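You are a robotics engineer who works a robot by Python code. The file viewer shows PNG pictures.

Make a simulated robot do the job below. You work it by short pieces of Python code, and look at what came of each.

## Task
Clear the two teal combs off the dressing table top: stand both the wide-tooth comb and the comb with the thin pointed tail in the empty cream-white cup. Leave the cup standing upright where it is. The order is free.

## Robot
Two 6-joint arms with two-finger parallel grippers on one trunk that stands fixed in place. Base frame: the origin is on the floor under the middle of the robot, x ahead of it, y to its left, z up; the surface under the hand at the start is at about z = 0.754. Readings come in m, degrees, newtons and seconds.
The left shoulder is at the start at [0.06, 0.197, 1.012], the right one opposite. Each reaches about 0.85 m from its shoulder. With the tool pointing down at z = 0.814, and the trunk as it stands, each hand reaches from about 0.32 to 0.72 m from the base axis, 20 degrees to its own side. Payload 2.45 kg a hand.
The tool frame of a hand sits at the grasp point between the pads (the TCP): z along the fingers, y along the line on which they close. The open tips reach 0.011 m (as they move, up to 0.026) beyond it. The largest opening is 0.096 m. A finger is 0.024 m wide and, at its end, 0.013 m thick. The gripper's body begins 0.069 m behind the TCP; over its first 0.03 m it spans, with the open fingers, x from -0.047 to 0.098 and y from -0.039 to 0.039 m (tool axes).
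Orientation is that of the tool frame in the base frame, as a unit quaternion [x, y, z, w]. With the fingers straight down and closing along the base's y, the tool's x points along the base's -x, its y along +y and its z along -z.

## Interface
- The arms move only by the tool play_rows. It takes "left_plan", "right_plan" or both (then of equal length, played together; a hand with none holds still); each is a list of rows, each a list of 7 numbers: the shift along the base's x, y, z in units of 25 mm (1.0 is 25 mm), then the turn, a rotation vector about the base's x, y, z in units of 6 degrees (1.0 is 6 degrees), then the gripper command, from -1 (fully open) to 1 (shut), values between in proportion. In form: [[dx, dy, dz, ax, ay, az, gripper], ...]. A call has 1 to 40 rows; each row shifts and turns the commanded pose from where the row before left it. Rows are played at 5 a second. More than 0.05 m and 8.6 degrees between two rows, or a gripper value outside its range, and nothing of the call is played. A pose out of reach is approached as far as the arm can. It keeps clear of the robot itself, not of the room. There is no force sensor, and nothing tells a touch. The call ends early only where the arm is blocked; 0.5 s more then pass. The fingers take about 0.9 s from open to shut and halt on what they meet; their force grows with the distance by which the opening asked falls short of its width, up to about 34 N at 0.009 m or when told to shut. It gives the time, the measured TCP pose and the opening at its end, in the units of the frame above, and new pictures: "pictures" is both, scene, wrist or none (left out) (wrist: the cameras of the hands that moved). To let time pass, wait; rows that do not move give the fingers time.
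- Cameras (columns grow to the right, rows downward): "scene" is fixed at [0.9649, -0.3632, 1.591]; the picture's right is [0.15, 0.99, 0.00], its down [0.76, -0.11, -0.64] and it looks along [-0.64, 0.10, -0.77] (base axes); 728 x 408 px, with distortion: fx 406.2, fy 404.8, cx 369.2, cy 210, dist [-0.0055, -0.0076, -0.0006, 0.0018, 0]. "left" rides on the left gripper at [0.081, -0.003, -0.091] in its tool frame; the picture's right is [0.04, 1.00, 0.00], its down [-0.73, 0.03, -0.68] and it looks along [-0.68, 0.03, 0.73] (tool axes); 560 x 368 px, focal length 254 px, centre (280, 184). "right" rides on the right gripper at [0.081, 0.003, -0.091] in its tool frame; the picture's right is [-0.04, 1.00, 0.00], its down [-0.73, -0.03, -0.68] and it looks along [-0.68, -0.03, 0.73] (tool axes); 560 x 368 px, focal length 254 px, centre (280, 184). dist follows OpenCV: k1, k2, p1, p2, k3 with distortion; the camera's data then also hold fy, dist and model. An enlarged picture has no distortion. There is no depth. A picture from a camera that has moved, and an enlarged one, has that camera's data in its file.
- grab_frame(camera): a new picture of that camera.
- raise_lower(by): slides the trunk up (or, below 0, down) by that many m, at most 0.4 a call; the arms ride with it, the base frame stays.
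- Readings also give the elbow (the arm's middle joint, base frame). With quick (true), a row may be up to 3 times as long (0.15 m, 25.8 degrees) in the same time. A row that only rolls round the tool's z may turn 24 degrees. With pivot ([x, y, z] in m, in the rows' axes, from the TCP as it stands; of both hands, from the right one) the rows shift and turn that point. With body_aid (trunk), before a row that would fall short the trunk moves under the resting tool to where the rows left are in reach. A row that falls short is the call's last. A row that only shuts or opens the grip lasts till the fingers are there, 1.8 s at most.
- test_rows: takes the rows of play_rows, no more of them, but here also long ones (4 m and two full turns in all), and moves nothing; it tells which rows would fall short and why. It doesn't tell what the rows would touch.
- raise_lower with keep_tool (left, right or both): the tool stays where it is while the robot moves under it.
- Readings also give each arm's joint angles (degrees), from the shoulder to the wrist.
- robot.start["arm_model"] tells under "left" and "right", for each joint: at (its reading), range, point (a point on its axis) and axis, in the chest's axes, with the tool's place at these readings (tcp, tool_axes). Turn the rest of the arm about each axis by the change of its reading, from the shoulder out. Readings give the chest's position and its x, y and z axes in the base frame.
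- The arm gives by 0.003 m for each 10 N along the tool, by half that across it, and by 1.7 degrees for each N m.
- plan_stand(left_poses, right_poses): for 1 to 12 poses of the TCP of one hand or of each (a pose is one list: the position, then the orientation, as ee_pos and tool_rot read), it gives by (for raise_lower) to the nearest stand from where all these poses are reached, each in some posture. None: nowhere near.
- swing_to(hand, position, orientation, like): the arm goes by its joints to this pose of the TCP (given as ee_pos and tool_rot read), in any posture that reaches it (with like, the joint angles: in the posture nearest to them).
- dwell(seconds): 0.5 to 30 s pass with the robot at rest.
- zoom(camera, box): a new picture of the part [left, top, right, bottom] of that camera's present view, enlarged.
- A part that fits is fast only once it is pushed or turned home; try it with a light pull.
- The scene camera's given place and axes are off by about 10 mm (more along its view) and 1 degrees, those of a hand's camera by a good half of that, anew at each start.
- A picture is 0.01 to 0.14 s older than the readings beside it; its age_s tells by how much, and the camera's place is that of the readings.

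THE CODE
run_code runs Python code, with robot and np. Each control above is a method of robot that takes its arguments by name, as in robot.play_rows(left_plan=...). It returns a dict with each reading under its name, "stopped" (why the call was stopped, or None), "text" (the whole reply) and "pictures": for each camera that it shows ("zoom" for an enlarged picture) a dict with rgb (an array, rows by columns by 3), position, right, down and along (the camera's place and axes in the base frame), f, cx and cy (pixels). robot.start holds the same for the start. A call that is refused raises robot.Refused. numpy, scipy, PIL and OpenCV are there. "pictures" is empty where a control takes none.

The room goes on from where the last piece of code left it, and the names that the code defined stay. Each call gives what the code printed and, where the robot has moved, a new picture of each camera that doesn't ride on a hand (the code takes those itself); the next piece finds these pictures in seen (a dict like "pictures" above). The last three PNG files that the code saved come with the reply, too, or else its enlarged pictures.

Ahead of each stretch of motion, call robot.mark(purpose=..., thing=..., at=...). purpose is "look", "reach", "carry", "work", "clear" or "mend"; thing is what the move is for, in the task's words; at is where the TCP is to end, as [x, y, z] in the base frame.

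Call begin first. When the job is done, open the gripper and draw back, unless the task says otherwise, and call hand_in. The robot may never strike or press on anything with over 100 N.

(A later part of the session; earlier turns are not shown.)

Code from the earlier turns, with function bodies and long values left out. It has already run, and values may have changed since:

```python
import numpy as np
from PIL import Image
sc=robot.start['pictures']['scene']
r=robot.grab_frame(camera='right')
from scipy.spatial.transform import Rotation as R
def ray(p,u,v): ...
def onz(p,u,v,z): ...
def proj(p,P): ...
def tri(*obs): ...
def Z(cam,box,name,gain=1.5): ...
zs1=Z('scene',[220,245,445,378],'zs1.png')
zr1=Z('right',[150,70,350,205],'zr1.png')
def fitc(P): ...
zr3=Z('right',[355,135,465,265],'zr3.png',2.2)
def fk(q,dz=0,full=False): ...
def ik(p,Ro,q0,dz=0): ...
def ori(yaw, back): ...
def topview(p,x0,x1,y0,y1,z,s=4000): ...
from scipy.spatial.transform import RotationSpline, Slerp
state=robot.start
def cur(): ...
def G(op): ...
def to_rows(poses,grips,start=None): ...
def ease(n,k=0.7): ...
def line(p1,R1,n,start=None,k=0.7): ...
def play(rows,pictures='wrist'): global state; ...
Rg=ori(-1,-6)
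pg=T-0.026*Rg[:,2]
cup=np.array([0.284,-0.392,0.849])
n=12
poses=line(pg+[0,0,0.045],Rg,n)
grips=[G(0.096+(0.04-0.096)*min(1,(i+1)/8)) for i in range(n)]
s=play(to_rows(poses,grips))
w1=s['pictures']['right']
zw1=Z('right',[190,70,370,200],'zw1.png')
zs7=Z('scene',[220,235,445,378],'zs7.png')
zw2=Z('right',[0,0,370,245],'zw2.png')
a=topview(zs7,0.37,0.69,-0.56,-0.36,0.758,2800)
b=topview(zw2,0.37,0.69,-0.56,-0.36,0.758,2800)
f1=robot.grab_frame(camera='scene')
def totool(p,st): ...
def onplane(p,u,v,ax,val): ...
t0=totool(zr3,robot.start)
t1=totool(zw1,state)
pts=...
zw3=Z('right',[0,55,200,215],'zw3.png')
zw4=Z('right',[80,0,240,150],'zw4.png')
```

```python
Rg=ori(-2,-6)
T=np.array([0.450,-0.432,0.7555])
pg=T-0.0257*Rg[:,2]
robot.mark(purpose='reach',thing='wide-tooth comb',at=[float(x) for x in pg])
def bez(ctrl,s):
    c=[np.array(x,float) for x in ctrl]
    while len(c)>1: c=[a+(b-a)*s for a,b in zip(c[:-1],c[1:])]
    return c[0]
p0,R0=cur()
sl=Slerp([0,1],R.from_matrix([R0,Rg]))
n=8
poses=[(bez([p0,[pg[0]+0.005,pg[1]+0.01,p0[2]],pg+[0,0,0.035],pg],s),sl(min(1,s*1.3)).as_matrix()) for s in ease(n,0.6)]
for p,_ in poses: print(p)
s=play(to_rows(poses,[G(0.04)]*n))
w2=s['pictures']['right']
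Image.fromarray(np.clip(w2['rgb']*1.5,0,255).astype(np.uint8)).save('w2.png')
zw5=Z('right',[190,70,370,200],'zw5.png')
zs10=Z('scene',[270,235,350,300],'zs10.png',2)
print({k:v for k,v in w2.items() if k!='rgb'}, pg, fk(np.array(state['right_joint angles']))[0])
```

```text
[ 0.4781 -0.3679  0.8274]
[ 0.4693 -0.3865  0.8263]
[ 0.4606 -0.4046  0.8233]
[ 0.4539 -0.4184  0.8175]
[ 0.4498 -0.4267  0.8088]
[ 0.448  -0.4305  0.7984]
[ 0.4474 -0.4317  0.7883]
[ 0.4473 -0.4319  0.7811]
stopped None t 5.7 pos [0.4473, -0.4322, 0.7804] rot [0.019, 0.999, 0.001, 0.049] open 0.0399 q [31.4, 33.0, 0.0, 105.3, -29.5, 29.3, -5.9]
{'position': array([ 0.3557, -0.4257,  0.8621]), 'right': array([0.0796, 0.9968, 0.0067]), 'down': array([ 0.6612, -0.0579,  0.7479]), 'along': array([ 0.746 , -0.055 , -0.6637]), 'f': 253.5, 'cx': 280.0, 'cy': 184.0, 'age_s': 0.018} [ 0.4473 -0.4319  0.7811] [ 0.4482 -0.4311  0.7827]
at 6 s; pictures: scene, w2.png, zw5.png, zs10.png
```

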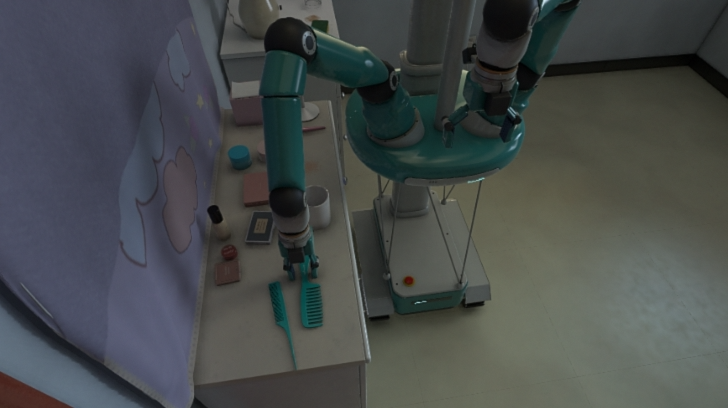

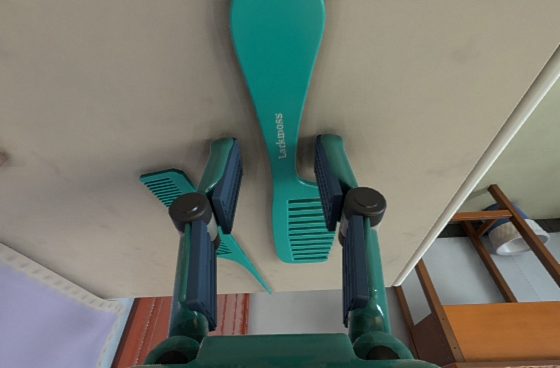

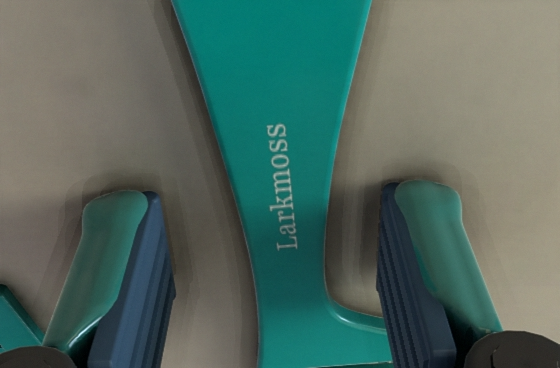

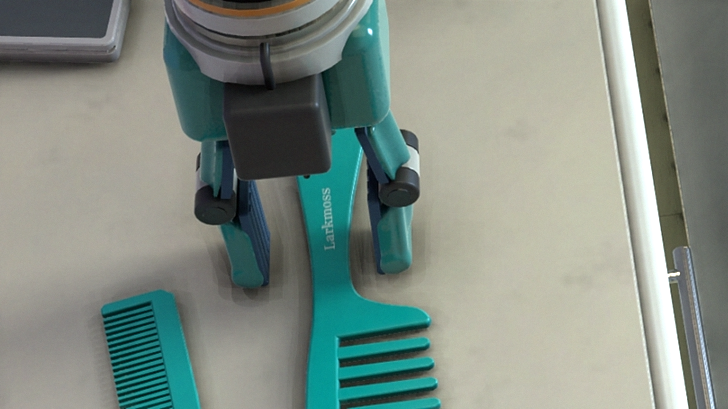

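```python
print(tri((zw4,237,139),(zw5,296,249)))
print(tri((zw4,221,143),(zw5,277,250)))
print(tri((zw3,25,60),(w2,140,176)))
print(tri((zw3,97,39),(w2,175,169)))
t5=totool(zw5,state)
for zz in (0.757,0.759,0.761):
    a,b=onz(zw5,237,200,zz),onz(zw5,329,200,zz); print(zz,a,b,np.linalg.norm(a-b))
    a,b=onz(zw5,257,290,zz),onz(zw5,325,290,zz); print(zz,a,b,np.linalg.norm(a-b))
pos,Ro=cur()
for uv,xx in (((385,185),0.011),((377,287),-0.011),((159,195),0.011),((175,295),-0.011)):
    print(pos+Ro@onplane(t5,*uv,0,xx))
```

```text
(array([ 0.4496, -0.4295,  0.76  ]), [0.00011775910870999528, 0.00011775910871013173])
(array([ 0.4501, -0.4334,  0.7598]), [0.0004625429656701608, 0.00046254296567006825])
(array([ 0.4604, -0.5188,  0.7567]), [0.0008240576450688047, 0.0008240576450688691])
(array([ 0.4559, -0.495 ,  0.7571]), [0.0006148756111659986, 0.0006148756111659704])
0.757 [ 0.4391 -0.4396  0.757 ] [ 0.4405 -0.4226  0.757 ] 0.01702386809274376
0.757 [ 0.4631 -0.4384  0.757 ] [ 0.4643 -0.4242  0.757 ] 0.01427765283863449
0.759 [ 0.4375 -0.4393  0.759 ] [ 0.4389 -0.4227  0.759 ] 0.01669991246776292
0.759 [ 0.4611 -0.4382  0.759 ] [ 0.4623 -0.4242  0.759 ] 0.01400595630507343
0.761 [ 0.4359 -0.4391  0.761 ] [ 0.4373 -0.4228  0.761 ] 0.016375956842782074
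0.761 [ 0.459  -0.4379  0.761 ] [ 0.4602 -0.4242  0.761 ] 0.013734259771512367
[ 0.4395 -0.4122  0.755 ]
[ 0.4611 -0.4137  0.7602]
[ 0.4378 -0.4541  0.7555]
[ 0.4594 -0.4548  0.7606]
at 6 s; pictures: none, as the robot has not moved
```

```python
s=play([[0,0.02,0,0,0,0,G(0.024)],[0,0,0,0,0,0,1]])
w3=s['pictures']['right']
Image.fromarray(np.clip(w3['rgb']*1.5,0,255).astype(np.uint8)).save('w3.png')
zw6=Z('right',[190,70,370,200],'zw6.png')
zs11=Z('scene',[270,235,350,300],'zs11.png',2)
```

```text
stopped None t 6.6 pos [0.447, -0.4325, 0.7808] rot [0.02, 0.999, 0.0, 0.048] open 0.0184 q [31.4, 32.9, 0.0, 105.3, -29.7, 29.4, -5.6]
at 7 s; pictures: scene, w3.png, zw6.png, zs11.png
```

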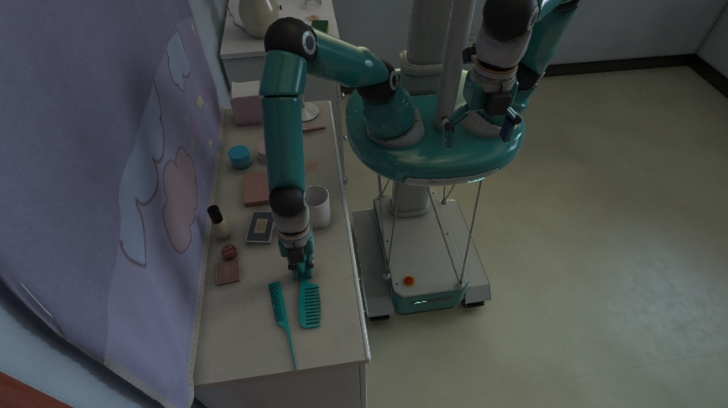

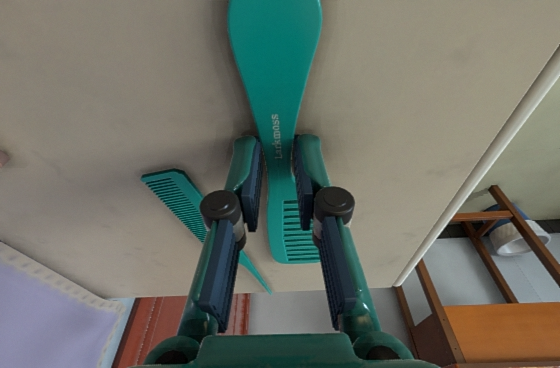

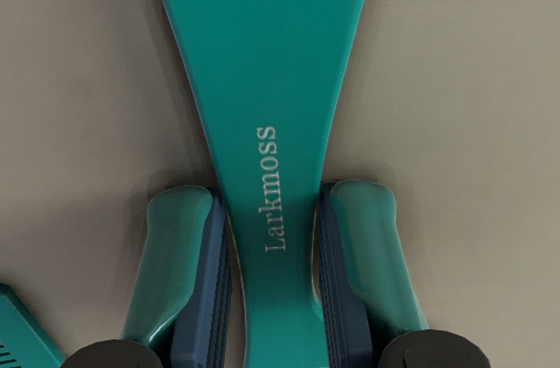

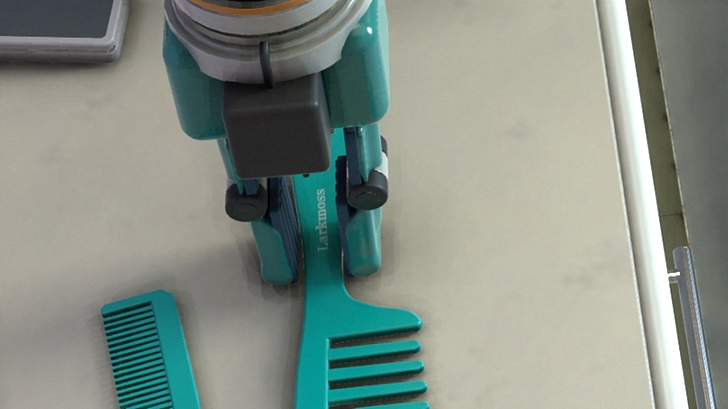

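```python
zw7=Z('right',[230,190,350,280],'zw7.png')
posg,Rgm=cur()
CAMT=np.array([0.082,0.0035,-0.090])
def fixcam(p,st):
    q=dict(p);q['position']=0.5*(p['position']+np.array(st['right_ee_pos'])+R.from_quat(st['right_tool_rot']).as_matrix()@CAMT);return q
for uv in ((275,263),(270,250),(319,262),(275,0)):
    print(onz(w3,*uv,0.759))
robot.mark(purpose='carry',thing='wide-tooth comb',at=[0.29,-0.39,0.895])
poses=line(posg+[0.002,0.002,0.06],ori(-1,-2),4,k=0.5)
s=play(to_rows(poses,[1]*4))
w4=s['pictures']['right']
Image.fromarray(np.clip(w4['rgb']*1.5,0,255).astype(np.uint8)).save('w4.png')
zw8=Z('right',[230,190,350,280],'zw8.png')
```

```text
[ 0.5835 -0.4473  0.759 ]
[ 0.5571 -0.4491  0.759 ]
[ 0.585  -0.4058  0.759 ]
[ 0.3781 -0.4276  0.759 ]
stopped None t 8.0 pos [0.45, -0.4289, 0.8412] rot [0.01, 1.0, 0.003, 0.019] open 0.0184 q [27.9, 27.5, 0.0, 101.2, -24.5, 42.3, -10.2]
at 8 s; pictures: scene, zw7.png, w4.png, zw8.png
```

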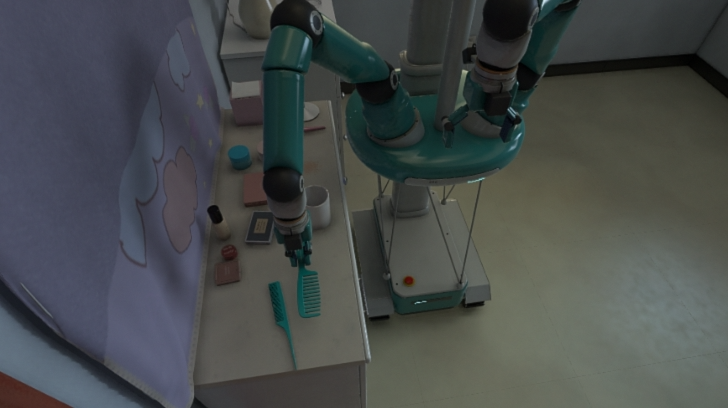

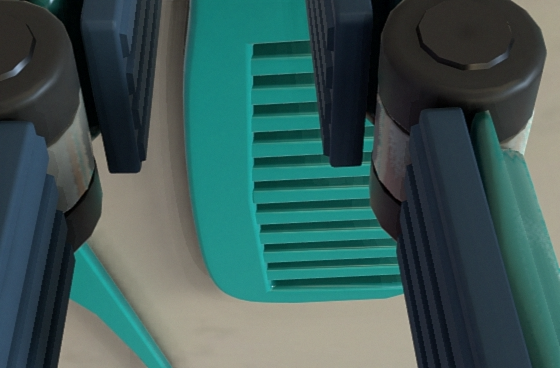

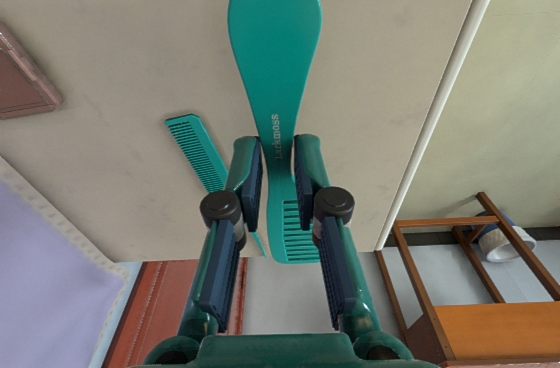

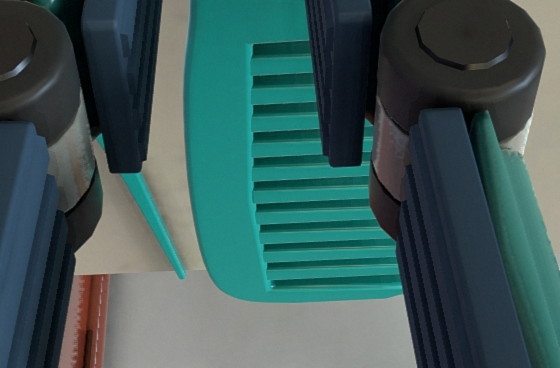

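```python
Bt=Rgm.T@(np.array([0.584,-0.4245,0.757])-posg); print(Bt)
def Rc(yaw,phi): return R.from_euler('z',yaw,degrees=True).as_matrix()@R.from_euler('y',phi,degrees=True).as_matrix()
yaw=41
U=np.array([np.cos(np.radians(yaw)),np.sin(np.radians(yaw)),0]);W=np.array([-U[1],U[0],0])
Rp=Rc(yaw,78)@Rc(0.7,0)@Rgm
Bpre=cup+U*0.002+[0,0,0.02]
ppre=Bpre-Rp@Bt
p0,R0=cur()
sl=Slerp([0,1],R.from_matrix([R0,Rp]))
n=18
poses=[]
for s_ in ease(n,0.6):
    Ro=sl(min(1,s_)).as_matrix()
    p=bez([p0,p0+[0,0.005,0.12],ppre+[0.05,0,0.025],ppre],s_)
    poses.append((p,Ro)); print(p,p+Ro@Bt)
rows=to_rows(poses,[1]*n)
print(np.linalg.norm(np.array(rows)[:,3:6],axis=1).max()*6,np.linalg.norm(np.array(rows)[:,:3],axis=1).max()*25)
t=robot.test_rows(right_plan=rows);print(t['text'])
q=np.array(state['right_joint angles'])
for p,Ro in poses:
    q,e=ik(p,Ro,q)
    print(np.round(q),fk(q,0,True)[2][5])
```

```text
[-0.1337  0.0134  0.0368]
[ 0.4498 -0.4285  0.8507] [ 0.5836 -0.4158  0.8145]
[ 0.4487 -0.4278  0.8631] [ 0.5806 -0.4129  0.8208]
[ 0.4464 -0.4267  0.878 ] [ 0.5752 -0.4093  0.8281]
[ 0.4422 -0.4253  0.8946] [ 0.567  -0.4052  0.836 ]
[ 0.4358 -0.4235  0.9124] [ 0.5551 -0.4008  0.8442]
[ 0.427  -0.4213  0.9305] [ 0.5395 -0.3963  0.8522]
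[ 0.4158 -0.4188  0.9481] [ 0.52   -0.392   0.8596]
[ 0.4025 -0.4161  0.9644] [ 0.4971 -0.3881  0.8661]
[ 0.3877 -0.4133  0.9789] [ 0.4715 -0.3849  0.8713]
[ 0.3721 -0.4105  0.991 ] [ 0.4443 -0.3826  0.8752]
[ 0.3564 -0.408   1.0003] [ 0.4166 -0.3813  0.8776]
[ 0.3414 -0.4059  1.0069] [ 0.3897 -0.381   0.8787]
[ 0.3277 -0.4042  1.0109] [ 0.3646 -0.3816  0.8785]
[ 0.3158 -0.4029  1.0126] [ 0.342  -0.383   0.8773]
[ 0.3059 -0.4021  1.0126] [ 0.3227 -0.3849  0.8754]
[ 0.298  -0.4016  1.0114] [ 0.3068 -0.3869  0.8732]
[ 0.2921 -0.4014  1.0097] [ 0.2945 -0.389   0.8709]
[ 0.2879 -0.4014  1.0078] [ 0.2855 -0.3907  0.869 ]
6.217105150726274 21.243872568095757
every row is in reach
[ 27.  28.   0. 100. -26.  46. -10.] [ 0.4487 -0.427   1.0723]
[ 25.  27.   0.  98. -27.  51. -10.] [ 0.4574 -0.4225  1.0845]
[ 24.  27.   0.  96. -28.  56. -10.] [ 0.467  -0.4164  1.0984]
[ 22.  27.   0.  94. -30.  62. -10.] [ 0.4766 -0.4087  1.1129]
[ 20.  27.   0.  92. -31.  69. -10.] [ 0.4853 -0.3993  1.127 ]
[ 18.  27.   0.  90. -33.  75. -11.] [ 0.4925 -0.3883  1.1396]
[ 16.  27.   0.  89. -36.  82. -12.] [ 0.4974 -0.3759  1.1495]
[ 14.  26.   0.  90. -38.  87. -13.] [ 0.4998 -0.3624  1.1562]
[ 12.  26.   0.  91. -40.  92. -14.] [ 0.4995 -0.3483  1.1589]
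[ 10.  25.   0.  93. -43.  97. -15.] [ 0.4966 -0.3341  1.1576]
[  9.  25.   0.  96. -45. 100. -15.] [ 0.4917 -0.3203  1.1523]
[  8.  25.   0.  99. -47. 103. -16.] [ 0.4853 -0.3075  1.1438]
[  7.  24.   0. 102. -49. 105. -16.] [ 0.4779 -0.296   1.1327]
[  7.  25.   0. 106. -50. 107. -16.] [ 0.4704 -0.286   1.1201]
[  6.  25.   0. 109. -52. 108. -15.] [ 0.4632 -0.2778  1.107 ]
[  6.  26.   0. 111. -53. 109. -15.] [ 0.4567 -0.2712  1.0944]
[  6.  26.   0. 113. -54. 110. -14.] [ 0.4514 -0.2662  1.0833]
[  6.  27.   0. 115. -54. 110. -14.] [ 0.4474 -0.2627  1.0745]
at 8 s; pictures: scene
```

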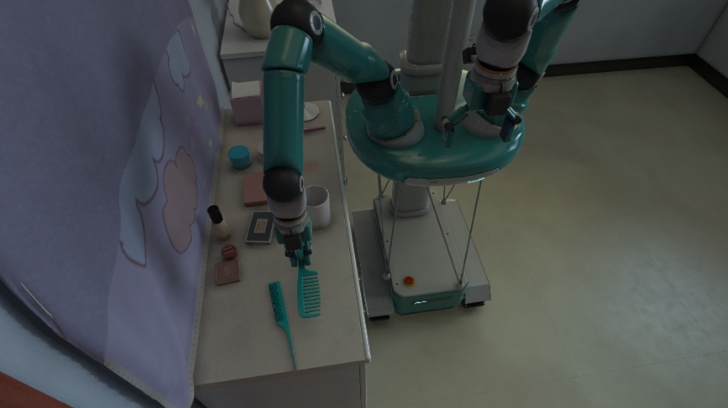

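```python
s=play(rows)
w5=s['pictures']['right']
Image.fromarray(np.clip(w5['rgb']*1.5,0,255).astype(np.uint8)).save('w5.png')
zw9=Z('right',[200,190,380,310],'zw9.png')
zs12=Z('scene',[255,120,395,240],'zs12.png',2)
```

```text
stopped None t 11.9 pos [0.2877, -0.4031, 1.0067] rot [-0.277, 0.758, -0.213, -0.551] open 0.0184 q [6.0, 26.7, 0.0, 114.7, -54.6, 110.3, -14.6]
at 12 s; pictures: scene, w5.png, zw9.png, zs12.png
```

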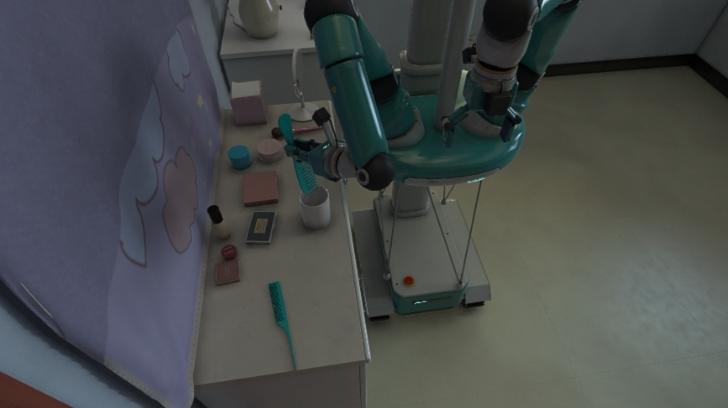

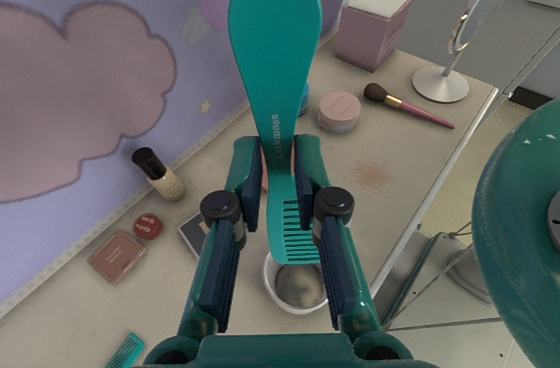

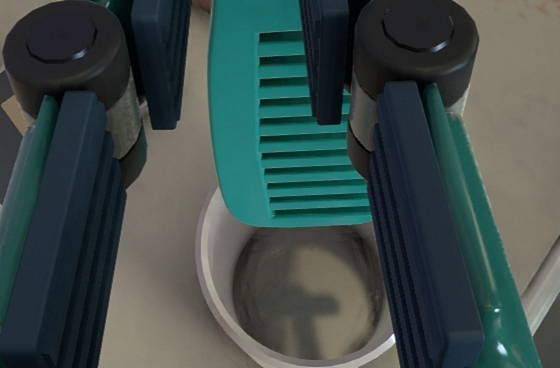

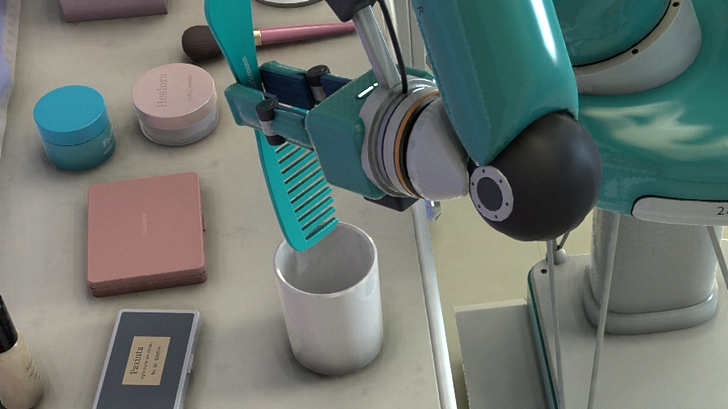

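```python
rim=[(219,186),(202,215),(195,250),(200,290),(218,325),(245,352),(370,360),(392,345)]
c9=fitc(np.array([onz(zw9,*p,0.849) for p in rim]));print('rim',c9)
rin=[(221,198),(208,225),(206,260),(216,298),(240,330),(280,353),(320,359),(360,350),(385,332)]
print('inner',fitc(np.array([onz(zw9,*p,0.847) for p in rin])))
fl=[(233,285),(240,255),(256,232),(238,312),(375,260),(384,290),(378,320)]
for zz in (0.758,0.762,0.766): print('floor',zz,fitc(np.array([onz(zw9,*p,zz) for p in fl])))
pos,Ro=cur()
B=pos+Ro@Bt;print('B',B)
# comb corners in the tool frame
def Cw(x,y,z=0.759): return pos+Ro@(Rgm.T@(np.array([x,y,z])-posg))
for xy in ((0.584,-0.44),(0.557,-0.449),(0.584,-0.406),(0.52,-0.400)):
    P=Cw(*xy);print(xy,P,proj(zw9,P),proj(zs12,P),'u,w',(P-np.r_[c9[0][:2],0])@U,(P-np.r_[c9[0][:2],0])@W)
print(proj(zs12,cup))
print('spine corner',tri((zw9,250,226),(zs12,300,251)))
```

```text
rim (array([ 0.2883, -0.3863,  0.0369]), np.float64(0.00044838213779183067))
inner (array([ 0.2868, -0.3872,  0.0341]), np.float64(0.0006059966497594521))
floor 0.758 (array([ 0.2867, -0.3873,  0.0318]), np.float64(0.0005316560470705195))
floor 0.762 (array([ 0.2872, -0.3869,  0.0314]), np.float64(0.0005256537208478199))
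floor 0.766 (array([ 0.2876, -0.3866,  0.0311]), np.float64(0.0005196513947004003))
B [ 0.2845 -0.3913  0.868 ]
(0.584, -0.44) [ 0.2963 -0.4016  0.868 ] [254.243  225.0743] [319.0953 253.8392] u,w -0.004065326154129563 -0.016788986801373855
(0.557, -0.449) [ 0.2984 -0.4125  0.8943] [215.0822 185.0948] [299.3708 232.3461] u,w -0.009643065893388512 -0.026388086756876244
(0.584, -0.406) [ 0.2738 -0.3762  0.8688] [365.4735 220.4973] [352.5783 226.3223] u,w -0.0043473541403432295 0.017202343683788535
(0.52, -0.4) [ 0.2606 -0.3815  0.9315] [398.0504 104.7807] [335.2185 151.0765] u,w -0.017795391532993563 0.021775285290408015
[334.2658 257.6055]
spine corner (array([ 0.2967, -0.4083,  0.8715]), [0.006450031630731898, 0.006450031630731917])
at 12 s; pictures: none, as the robot has not moved
```

```python
cup=np.array([0.2873,-0.3868,0.849])
Bf=cup+U*0.003+W*0.001;Bf[2]=0.762
pos,Ro=cur()
B0=pos+Ro@Bt
d=Bf-B0;print(d)
n=8
poses=[]
for s_ in ease(n,0.7):
    k=min(1,s_/0.17)
    poses.append((pos+np.array([d[0]*k,d[1]*k,d[2]*s_]),Ro))
robot.mark(purpose='carry',thing='wide-tooth comb',at=[float(x) for x in poses[-1][0]])
s=play(to_rows(poses,[1]*n))
w6=s['pictures']['right']
Image.fromarray(np.clip(w6['rgb']*1.5,0,255).astype(np.uint8)).save('w6.png')
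zw10=Z('right',[200,190,380,310],'zw10.png')
zs13=Z('scene',[255,140,385,240],'zs13.png',2)
```

```text
[ 0.0044  0.0072 -0.106 ]
stopped None t 14.0 pos [0.292, -0.3955, 0.902] rot [-0.276, 0.759, -0.213, -0.55] open 0.0184 q [10.1, 41.5, 0.0, 114.5, -55.2, 100.0, -3.4]
at 14 s; pictures: scene, w6.png, zw10.png, zs13.png
```

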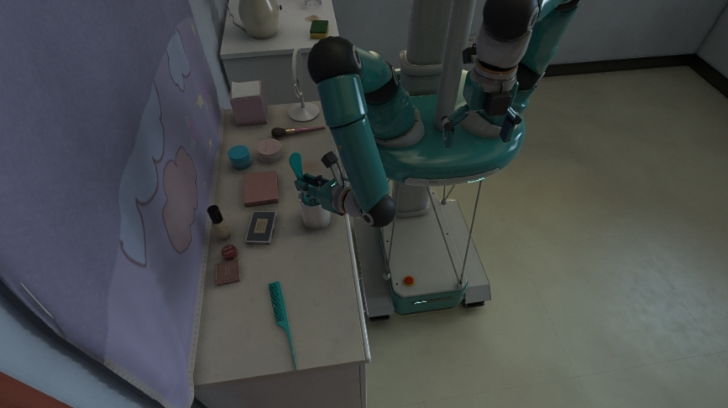

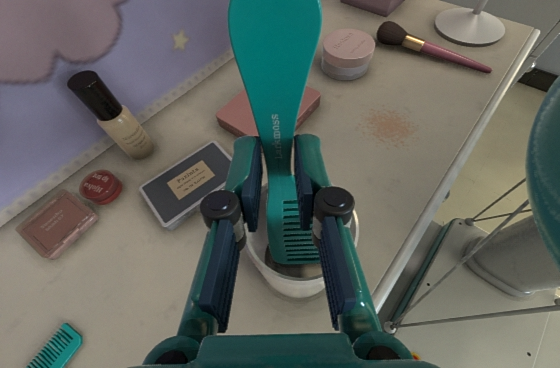

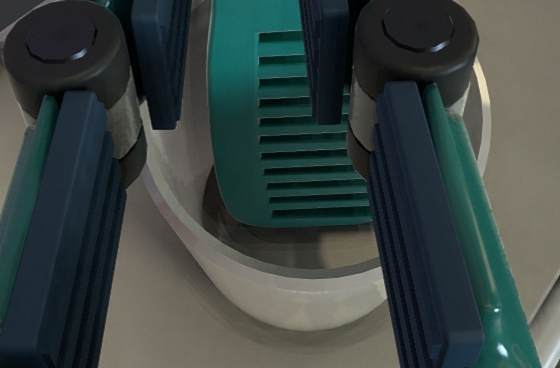

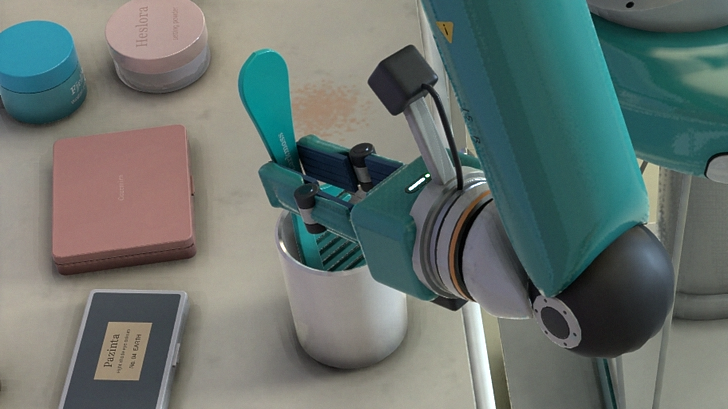

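```python
pos,Ro=cur()
pb=pos-Ro[:,2]*0.045+[0.01,-0.005,0.008]
robot.mark(purpose='clear',thing='wide-tooth comb',at=[float(x) for x in pb])
rows=[[0,0,0,0,0,0,G(0.048)]]+to_rows(line(pb,Ro,4,k=0.6),[G(0.048)]*4)
s=play(rows)
w7=s['pictures']['right']
Image.fromarray(np.clip(w7['rgb']*1.5,0,255).astype(np.uint8)).save('w7.png')
zs14=Z('scene',[255,140,385,240],'zs14.png',2)
zs15=Z('scene',[220,245,445,378],'zs15.png')
```

```text
stopped None t 15.9 pos [0.3342, -0.3723, 0.9221] rot [-0.276, 0.759, -0.212, -0.551] open 0.0483 q [5.4, 43.4, 0.0, 105.3, -52.0, 106.1, -8.1]
at 16 s; pictures: scene, w7.png, zs14.png, zs15.png
```

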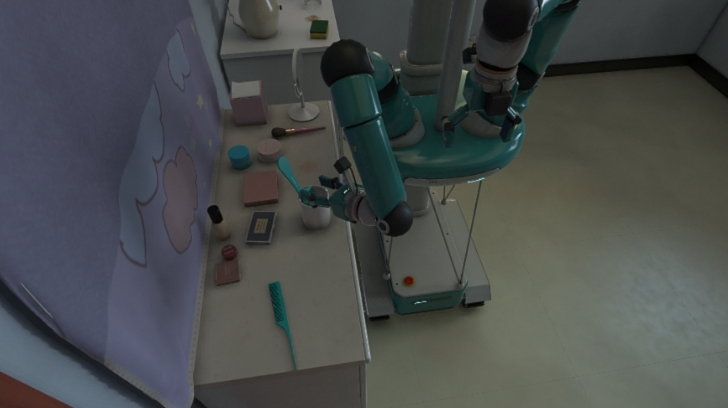

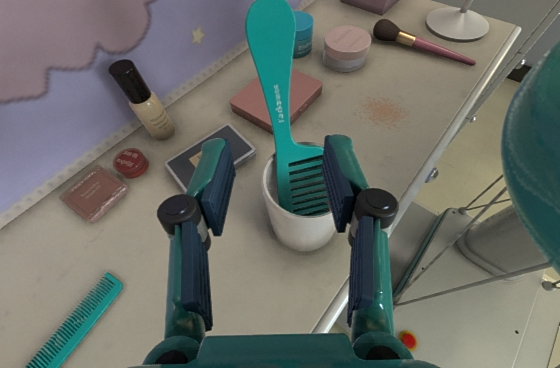

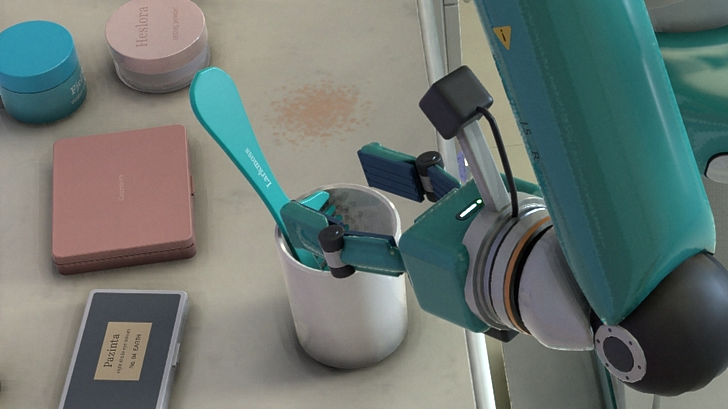

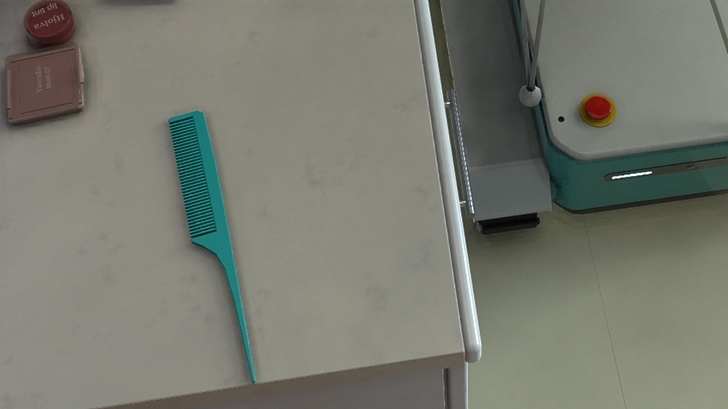

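```python
for zz in (0.754,0.9,1.05,1.2,1.35):
    print(zz,proj(sc,[0.668,-0.63,zz]),proj(sc,[0.668,-0.60,zz]))
print(onz(sc,192,378,0.754),onz(sc,207,240,0.754))
print('cloud',tri((sc,181,147),(w5,172,65)))
rr=robot.start
r0=r['pictures']['right']
print('cloud2',tri((sc,183,252),(r0,10,194)))
print('handle end',tri((zs14,204,69),(w7,268,-4)), tri((zs14,255,168),(w7,280,104)))
Rg2=ori(8.7,-4)
T2=np.array([0.530,-0.4955,0.755])
pg2=T2-0.025*Rg2[:,2]
p0,R0=cur()
sl=Slerp([0,1],R.from_matrix([R0,Rg2]))
n=16
pa=pg2+[0,0,0.03]
poses=[(bez([p0,p0+[0.07,0.0,0.0],pa+[-0.01,0.005,0.07],pa],s_),sl(min(1,s_*1.05)).as_matrix()) for s_ in ease(n,0.6)]
rows=to_rows(poses,[G(0.048)]*n)
print(np.linalg.norm(np.array(rows)[:,3:6],axis=1).max()*6,np.linalg.norm(np.array(rows)[:,:3],axis=1).max()*25)
print(robot.test_rows(right_plan=rows)['text'])
q=np.array(state['right_joint angles'])
for p,Ro in poses:
    q,e=ik(p,Ro,q);P=fk(q,0,True)[2]
    print(p,np.round(q),P[3],P[5])
```

```text
0.754 [213.4998 383.1027] [228.986  380.7576]
0.9 [188.3512 356.1793] [206.4327 353.5688]
1.05 [152.3693 317.6582] [174.2095 314.7225]
1.2 [ 98.5132 260.0014] [126.0783 256.6985]
1.35 [  9.063  164.2384] [ 46.3985 160.6415]
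[ 0.653  -0.6755  0.754 ] [ 0.3073 -0.6805  0.754 ]
cloud (array([ 0.1783, -0.6912,  0.9219]), [0.02739994270522568, 0.02739994270522564])
cloud2 (array([ 0.4567, -0.6795,  0.9585]), [0.0370919994263101, 0.03709199942631025])
handle end (array([ 0.2349, -0.4627,  0.9424]), [0.00046534241701251793, 0.00046534241701255615]) (array([ 0.2514, -0.4433,  0.8726]), [0.001887469296348288, 0.0018874692963484533])
7.152909114004614 26.411909806662393
every row is in reach
[ 0.3408 -0.3726  0.922 ] [  6.  43.   0. 104. -52. 105.  -9.] [ 0.3141 -0.2956  1.2101] [ 0.4993 -0.2378  0.998 ]
[ 0.3501 -0.3741  0.9214] [  6.  42.   0. 102. -51. 104.  -9.] [ 0.3111 -0.2974  1.213 ] [ 0.507  -0.2445  1.0093]
[ 0.3624 -0.3774  0.9201] [  6.  42.   0.  99. -50. 102. -10.] [ 0.3078 -0.3004  1.2154] [ 0.516  -0.2549  1.0225]
[ 0.3773 -0.3833  0.9177] [  7.  41.   0.  95. -49.  99. -12.] [ 0.3047 -0.3049  1.2169] [ 0.5257 -0.2695  1.0366]
[ 0.3947 -0.392   0.9139] [  9.  40.   0.  91. -48.  97. -13.] [ 0.302  -0.3109  1.2168] [ 0.5353 -0.2886  1.0505]
[ 0.4139 -0.4035  0.9084] [ 11.  40.   0.  87. -47.  93. -15.] [ 0.2999 -0.3185  1.2148] [ 0.5438 -0.3119  1.0628]
[ 0.4339 -0.4172  0.9012] [ 13.  40.   0.  83. -45.  89. -17.] [ 0.2985 -0.3274  1.2109] [ 0.5502 -0.3384  1.0726]
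[ 0.4537 -0.4322  0.8923] [ 16.  41.   0.  78. -42.  85. -19.] [ 0.2975 -0.3372  1.2054] [ 0.5538 -0.3669  1.0789]
[ 0.4723 -0.4472  0.8819] [ 18.  41.   0.  75. -39.  80. -21.] [ 0.2963 -0.3476  1.1988] [ 0.5542 -0.3954  1.0812]
[ 0.4887 -0.4612  0.8704] [ 21.  42.   0.  72. -35.  75. -23.] [ 0.2946 -0.3582  1.1921] [ 0.5511 -0.4223  1.0794]
[ 0.5022 -0.4732  0.8584] [ 24.  43.   0.  70. -31.  70. -25.] [ 0.2919 -0.3684  1.186 ] [ 0.545  -0.4461  1.0741]
[ 0.5126 -0.4825  0.8463] [ 26.  43.   0.  70. -27.  65. -26.] [ 0.2883 -0.3777  1.1812] [ 0.5365 -0.4658  1.066 ]
[ 0.5199 -0.489   0.835 ] [ 28.  43.   0.  71. -24.  59. -28.] [ 0.2841 -0.3858  1.1778] [ 0.5266 -0.4811  1.0563]
[ 0.5245 -0.493   0.8248] [ 30.  43.   0.  72. -20.  54. -30.] [ 0.2799 -0.3925  1.1757] [ 0.5164 -0.4921  1.0462]
[ 0.5271 -0.495   0.8163] [ 31.  43.   0.  72. -18.  52. -31.] [ 0.279  -0.3962  1.1723] [ 0.5118 -0.4974  1.0374]
[ 0.5283 -0.4958  0.8099] [ 31.  44.   0.  72. -18.  51. -31.] [ 0.2813 -0.3972  1.1679] [ 0.513  -0.4982  1.031 ]
at 16 s; pictures: scene
```

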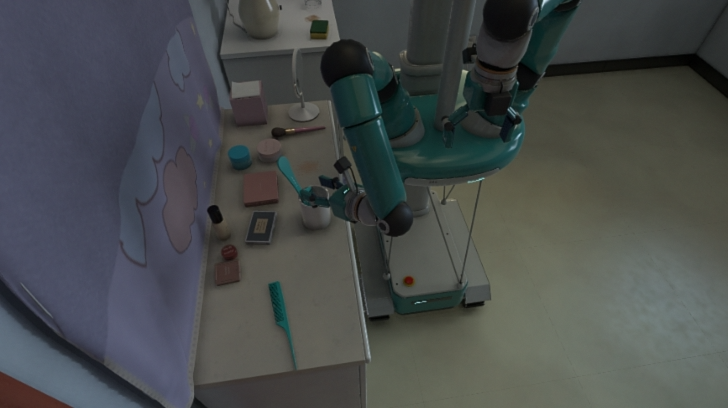

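```python
robot.mark(purpose='reach',thing='comb with the thin pointed tail',at=[float(x) for x in pg2])
s=play(rows)
w8=s['pictures']['right']
Image.fromarray(np.clip(w8['rgb']*1.5,0,255).astype(np.uint8)).save('w8.png')
zw11=Z('right',[130,0,430,300],'zw11.png')
Image.fromarray(topview(w8,0.45,0.69,-0.56,-0.42,0.757,3500)).save('top3.png')
```

```text
stopped None t 19.5 pos [0.5284, -0.4965, 0.8118] rot [-0.074, 0.997, 0.0, 0.033] open 0.0483 q [31.2, 44.0, 0.0, 71.9, -19.0, 51.9, -30.1]
at 19 s; pictures: scene, w8.png, zw11.png, top3.png
```

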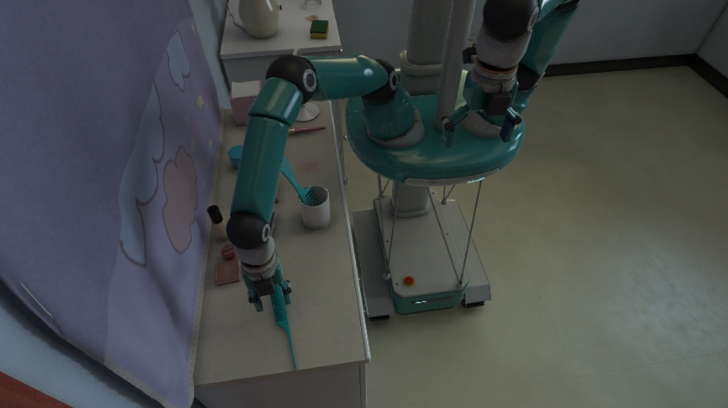

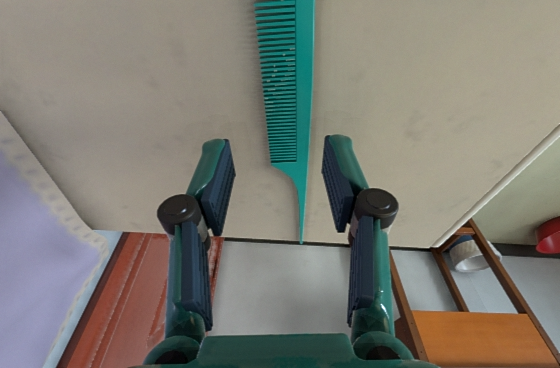

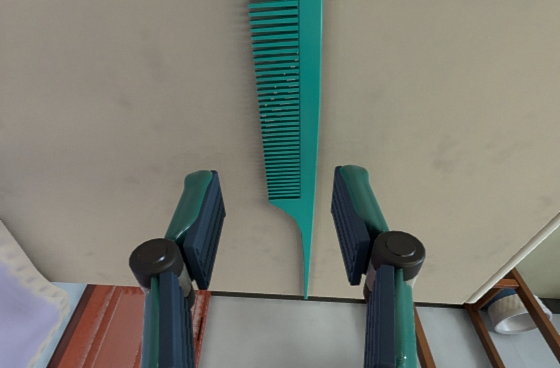

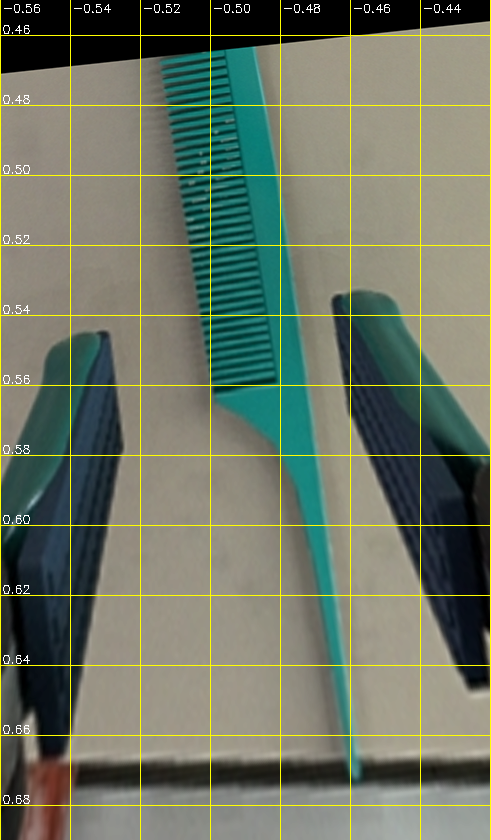

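```python
pos,Ro=cur()
print(w8['position']-Ro@CAMT, fk(np.array(state['right_joint angles']))[0])
zw12=Z('right',[220,80,350,200],'zw12.png')
pg2=np.array([0.5275,-0.4912,0.7802])
robot.mark(purpose='reach',thing='comb with the thin pointed tail',at=[float(x) for x in pg2])
poses=[(bez([pos,[pg2[0],pg2[1],pos[2]-0.012],pg2],s_),Rg2) for s_ in ease(4,0.6)]
s=play(to_rows(poses,[G(0.044)]*4))
w9=s['pictures']['right']
zw13=Z('right',[190,90,370,210],'zw13.png')
zs16=Z('scene',[235,265,315,330],'zs16.png',2)
pos,Ro=cur()
print(w9['position']-Ro@CAMT, fk(np.array(state['right_joint angles']))[0])
```

```text
[ 0.5268 -0.4959  0.811 ] [ 0.5284 -0.4959  0.8128]
stopped None t 20.6 pos [0.5272, -0.4914, 0.7796] rot [-0.074, 0.997, 0.003, 0.037] open 0.0446 q [32.0, 46.3, 0.0, 73.9, -19.3, 47.2, -29.7]
[ 0.5261 -0.4899  0.7798] [ 0.5274 -0.4903  0.7818]
at 21 s; pictures: scene, zw12.png, zw13.png, zs16.png
```

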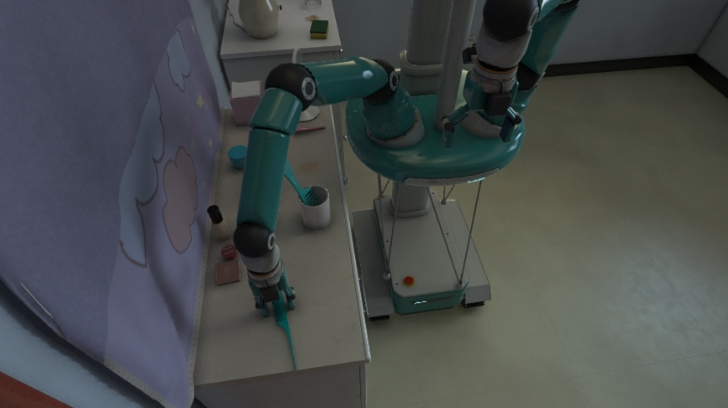

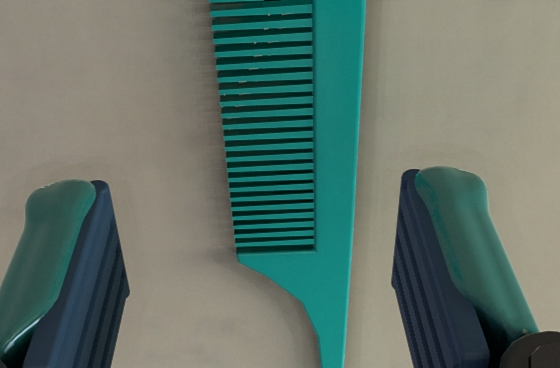

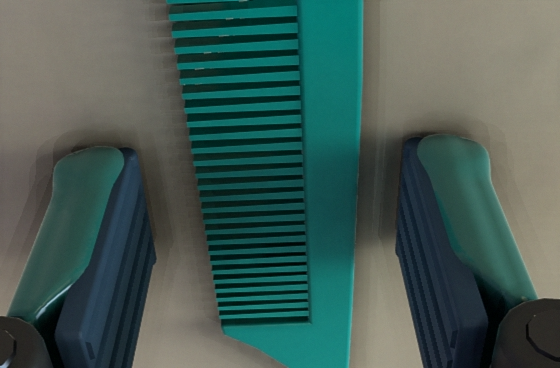

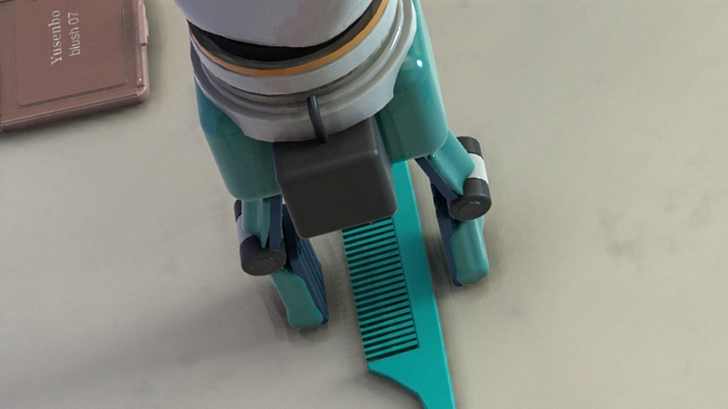

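```python
print(tri((zw12,316,252),(zw13,311,323)))
s=play([[0,0,0,0,0,0,G(0.03)],[0,0,0,0,0,0,1]])
w10=s['pictures']['right']
Image.fromarray(np.clip(w10['rgb']*1.5,0,255).astype(np.uint8)).save('w10.png')
zw14=Z('right',[190,90,370,210],'zw14.png')
zw15=Z('right',[230,200,360,300],'zw15.png')
posg2,Rgm2=cur()
```

```text
(array([ 0.5556, -0.4807,  0.7622]), [0.0004883541721913414, 0.0004883541721913765])
stopped None t 22.5 pos [0.5265, -0.4908, 0.7833] rot [-0.076, 0.997, 0.002, 0.035] open 0.0001 q [31.8, 46.1, 0.0, 73.7, -19.4, 47.7, -29.5]
at 23 s; pictures: scene, w10.png, zw14.png, zw15.png
```

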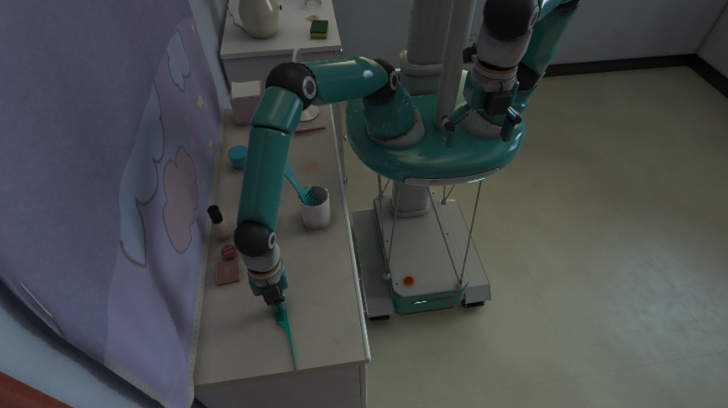

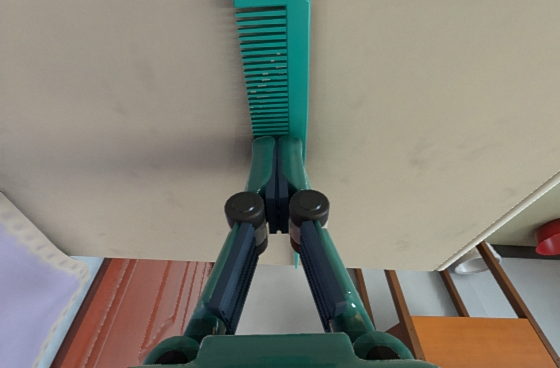

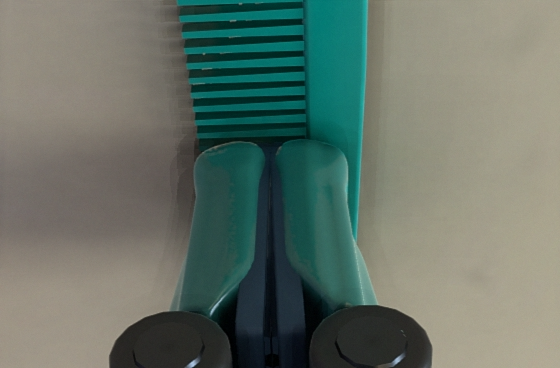

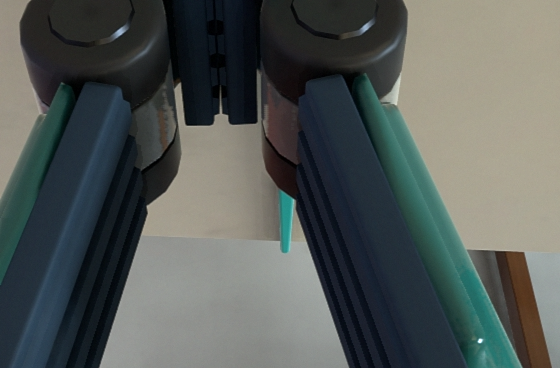

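```python
pos,Ro=cur()
print(pos,w10['position']-Ro@CAMT, fk(np.array(state['right_joint angles']))[0])
za=Z('right',[235,105,328,166],'za.png',2)
zb=Z('scene',[255,295,315,335],'zb.png',2.2)
zc=Z('right',[225,0,318,61],'zc.png',2)
```

```text
[ 0.5265 -0.4908  0.7833] [ 0.5267 -0.4884  0.7839] [ 0.528  -0.4902  0.7849]
at 23 s; pictures: za.png, zb.png, zc.png
```

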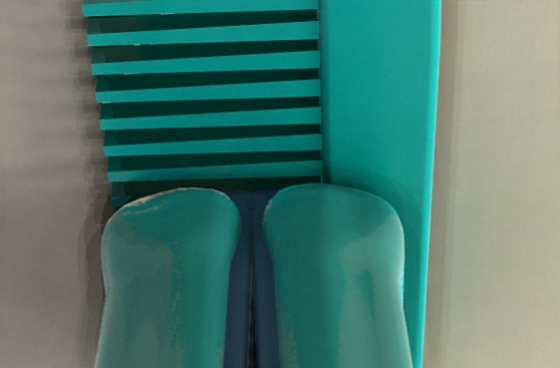

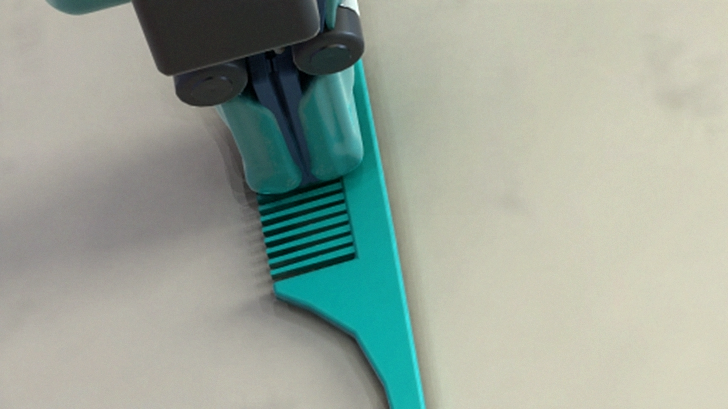

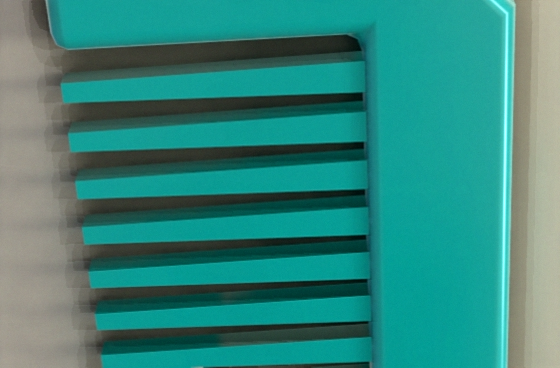

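```python
robot.mark(purpose='mend',thing='comb with the thin pointed tail',at=[0.5275,-0.4895,0.7785])
pos,Ro=cur()
Rg3=ori(8.7,-2)
rv=np.degrees(R.from_matrix(Rg3@Ro.T).as_rotvec())/6
rows=[[0,0,0.2,0,0,0,1],[0.02,0.05,0.12,*rv,G(0.044)],[0,0,0,0,0,0,G(0.044)]]
s=play([[float(x) for x in r_] for r_ in rows])
w11=s['pictures']['right']
zw16=Z('right',[190,90,370,210],'zw16.png')
pos,Ro=cur()
print(pos,w11['position']-Ro@CAMT, fk(np.array(state['right_joint angles']))[0])
Image.fromarray(topview(w11,0.45,0.69,-0.56,-0.42,0.7575,3500)).save('top4.png')
```

```text
stopped None t 23.6 pos [0.5279, -0.4888, 0.7875] rot [-0.075, 0.997, 0.003, 0.017] open 0.044 q [31.1, 46.7, 0.0, 71.6, -20.1, 51.3, -28.8]
[ 0.5279 -0.4888  0.7875] [ 0.5266 -0.4877  0.7875] [ 0.5275 -0.4888  0.7895]
at 24 s; pictures: scene, zw16.png, top4.png
```

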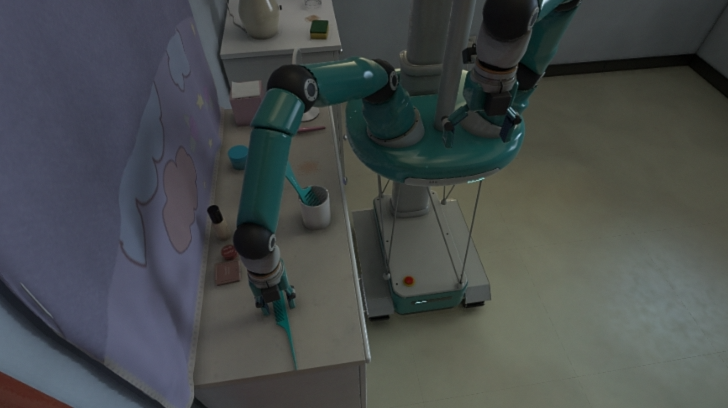

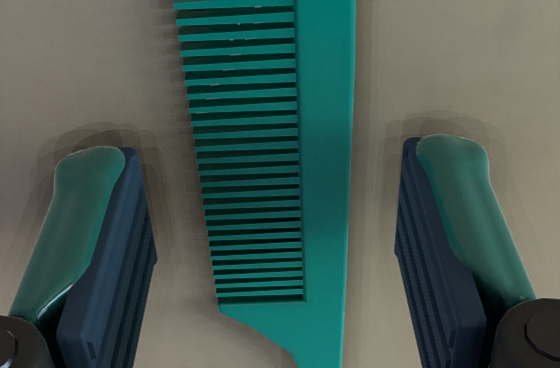

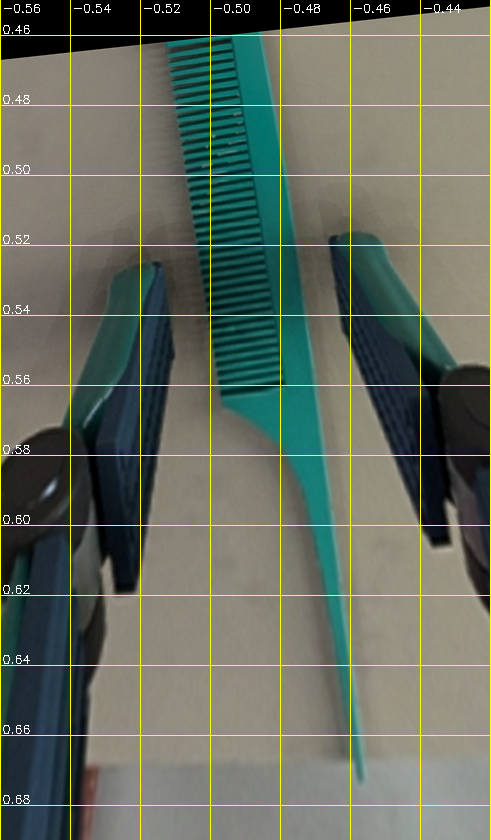

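```python
rows=[[0,0,-0.26,0,0,0,G(0.044)],[0,0,-0.13,0,0,0,G(0.044)],[0,0,0,0,0,0,G(0.033)],[0,0,0,0,0,0,G(0.0245)],[0,0,0,0,0,0,G(0.0245)]]
s=play(rows)
w12=s['pictures']['right']
zw17=Z('right',[190,90,370,210],'zw17.png')
zs17=Z('scene',[255,290,315,330],'zs17.png',2.2)
pos,Ro=cur()
print(pos,w12['position']-Ro@CAMT, fk(np.array(state['right_joint angles']))[0])
```

```text
stopped None t 25.5 pos [0.527, -0.4895, 0.7803] rot [-0.073, 0.997, 0.002, 0.019] open 0.0273 q [31.2, 47.4, 0.0, 71.6, -20.4, 50.3, -28.4]
[ 0.527  -0.4895  0.7803] [ 0.5277 -0.4871  0.7815] [ 0.529  -0.4886  0.7828]
at 26 s; pictures: scene, zw17.png, zs17.png
```

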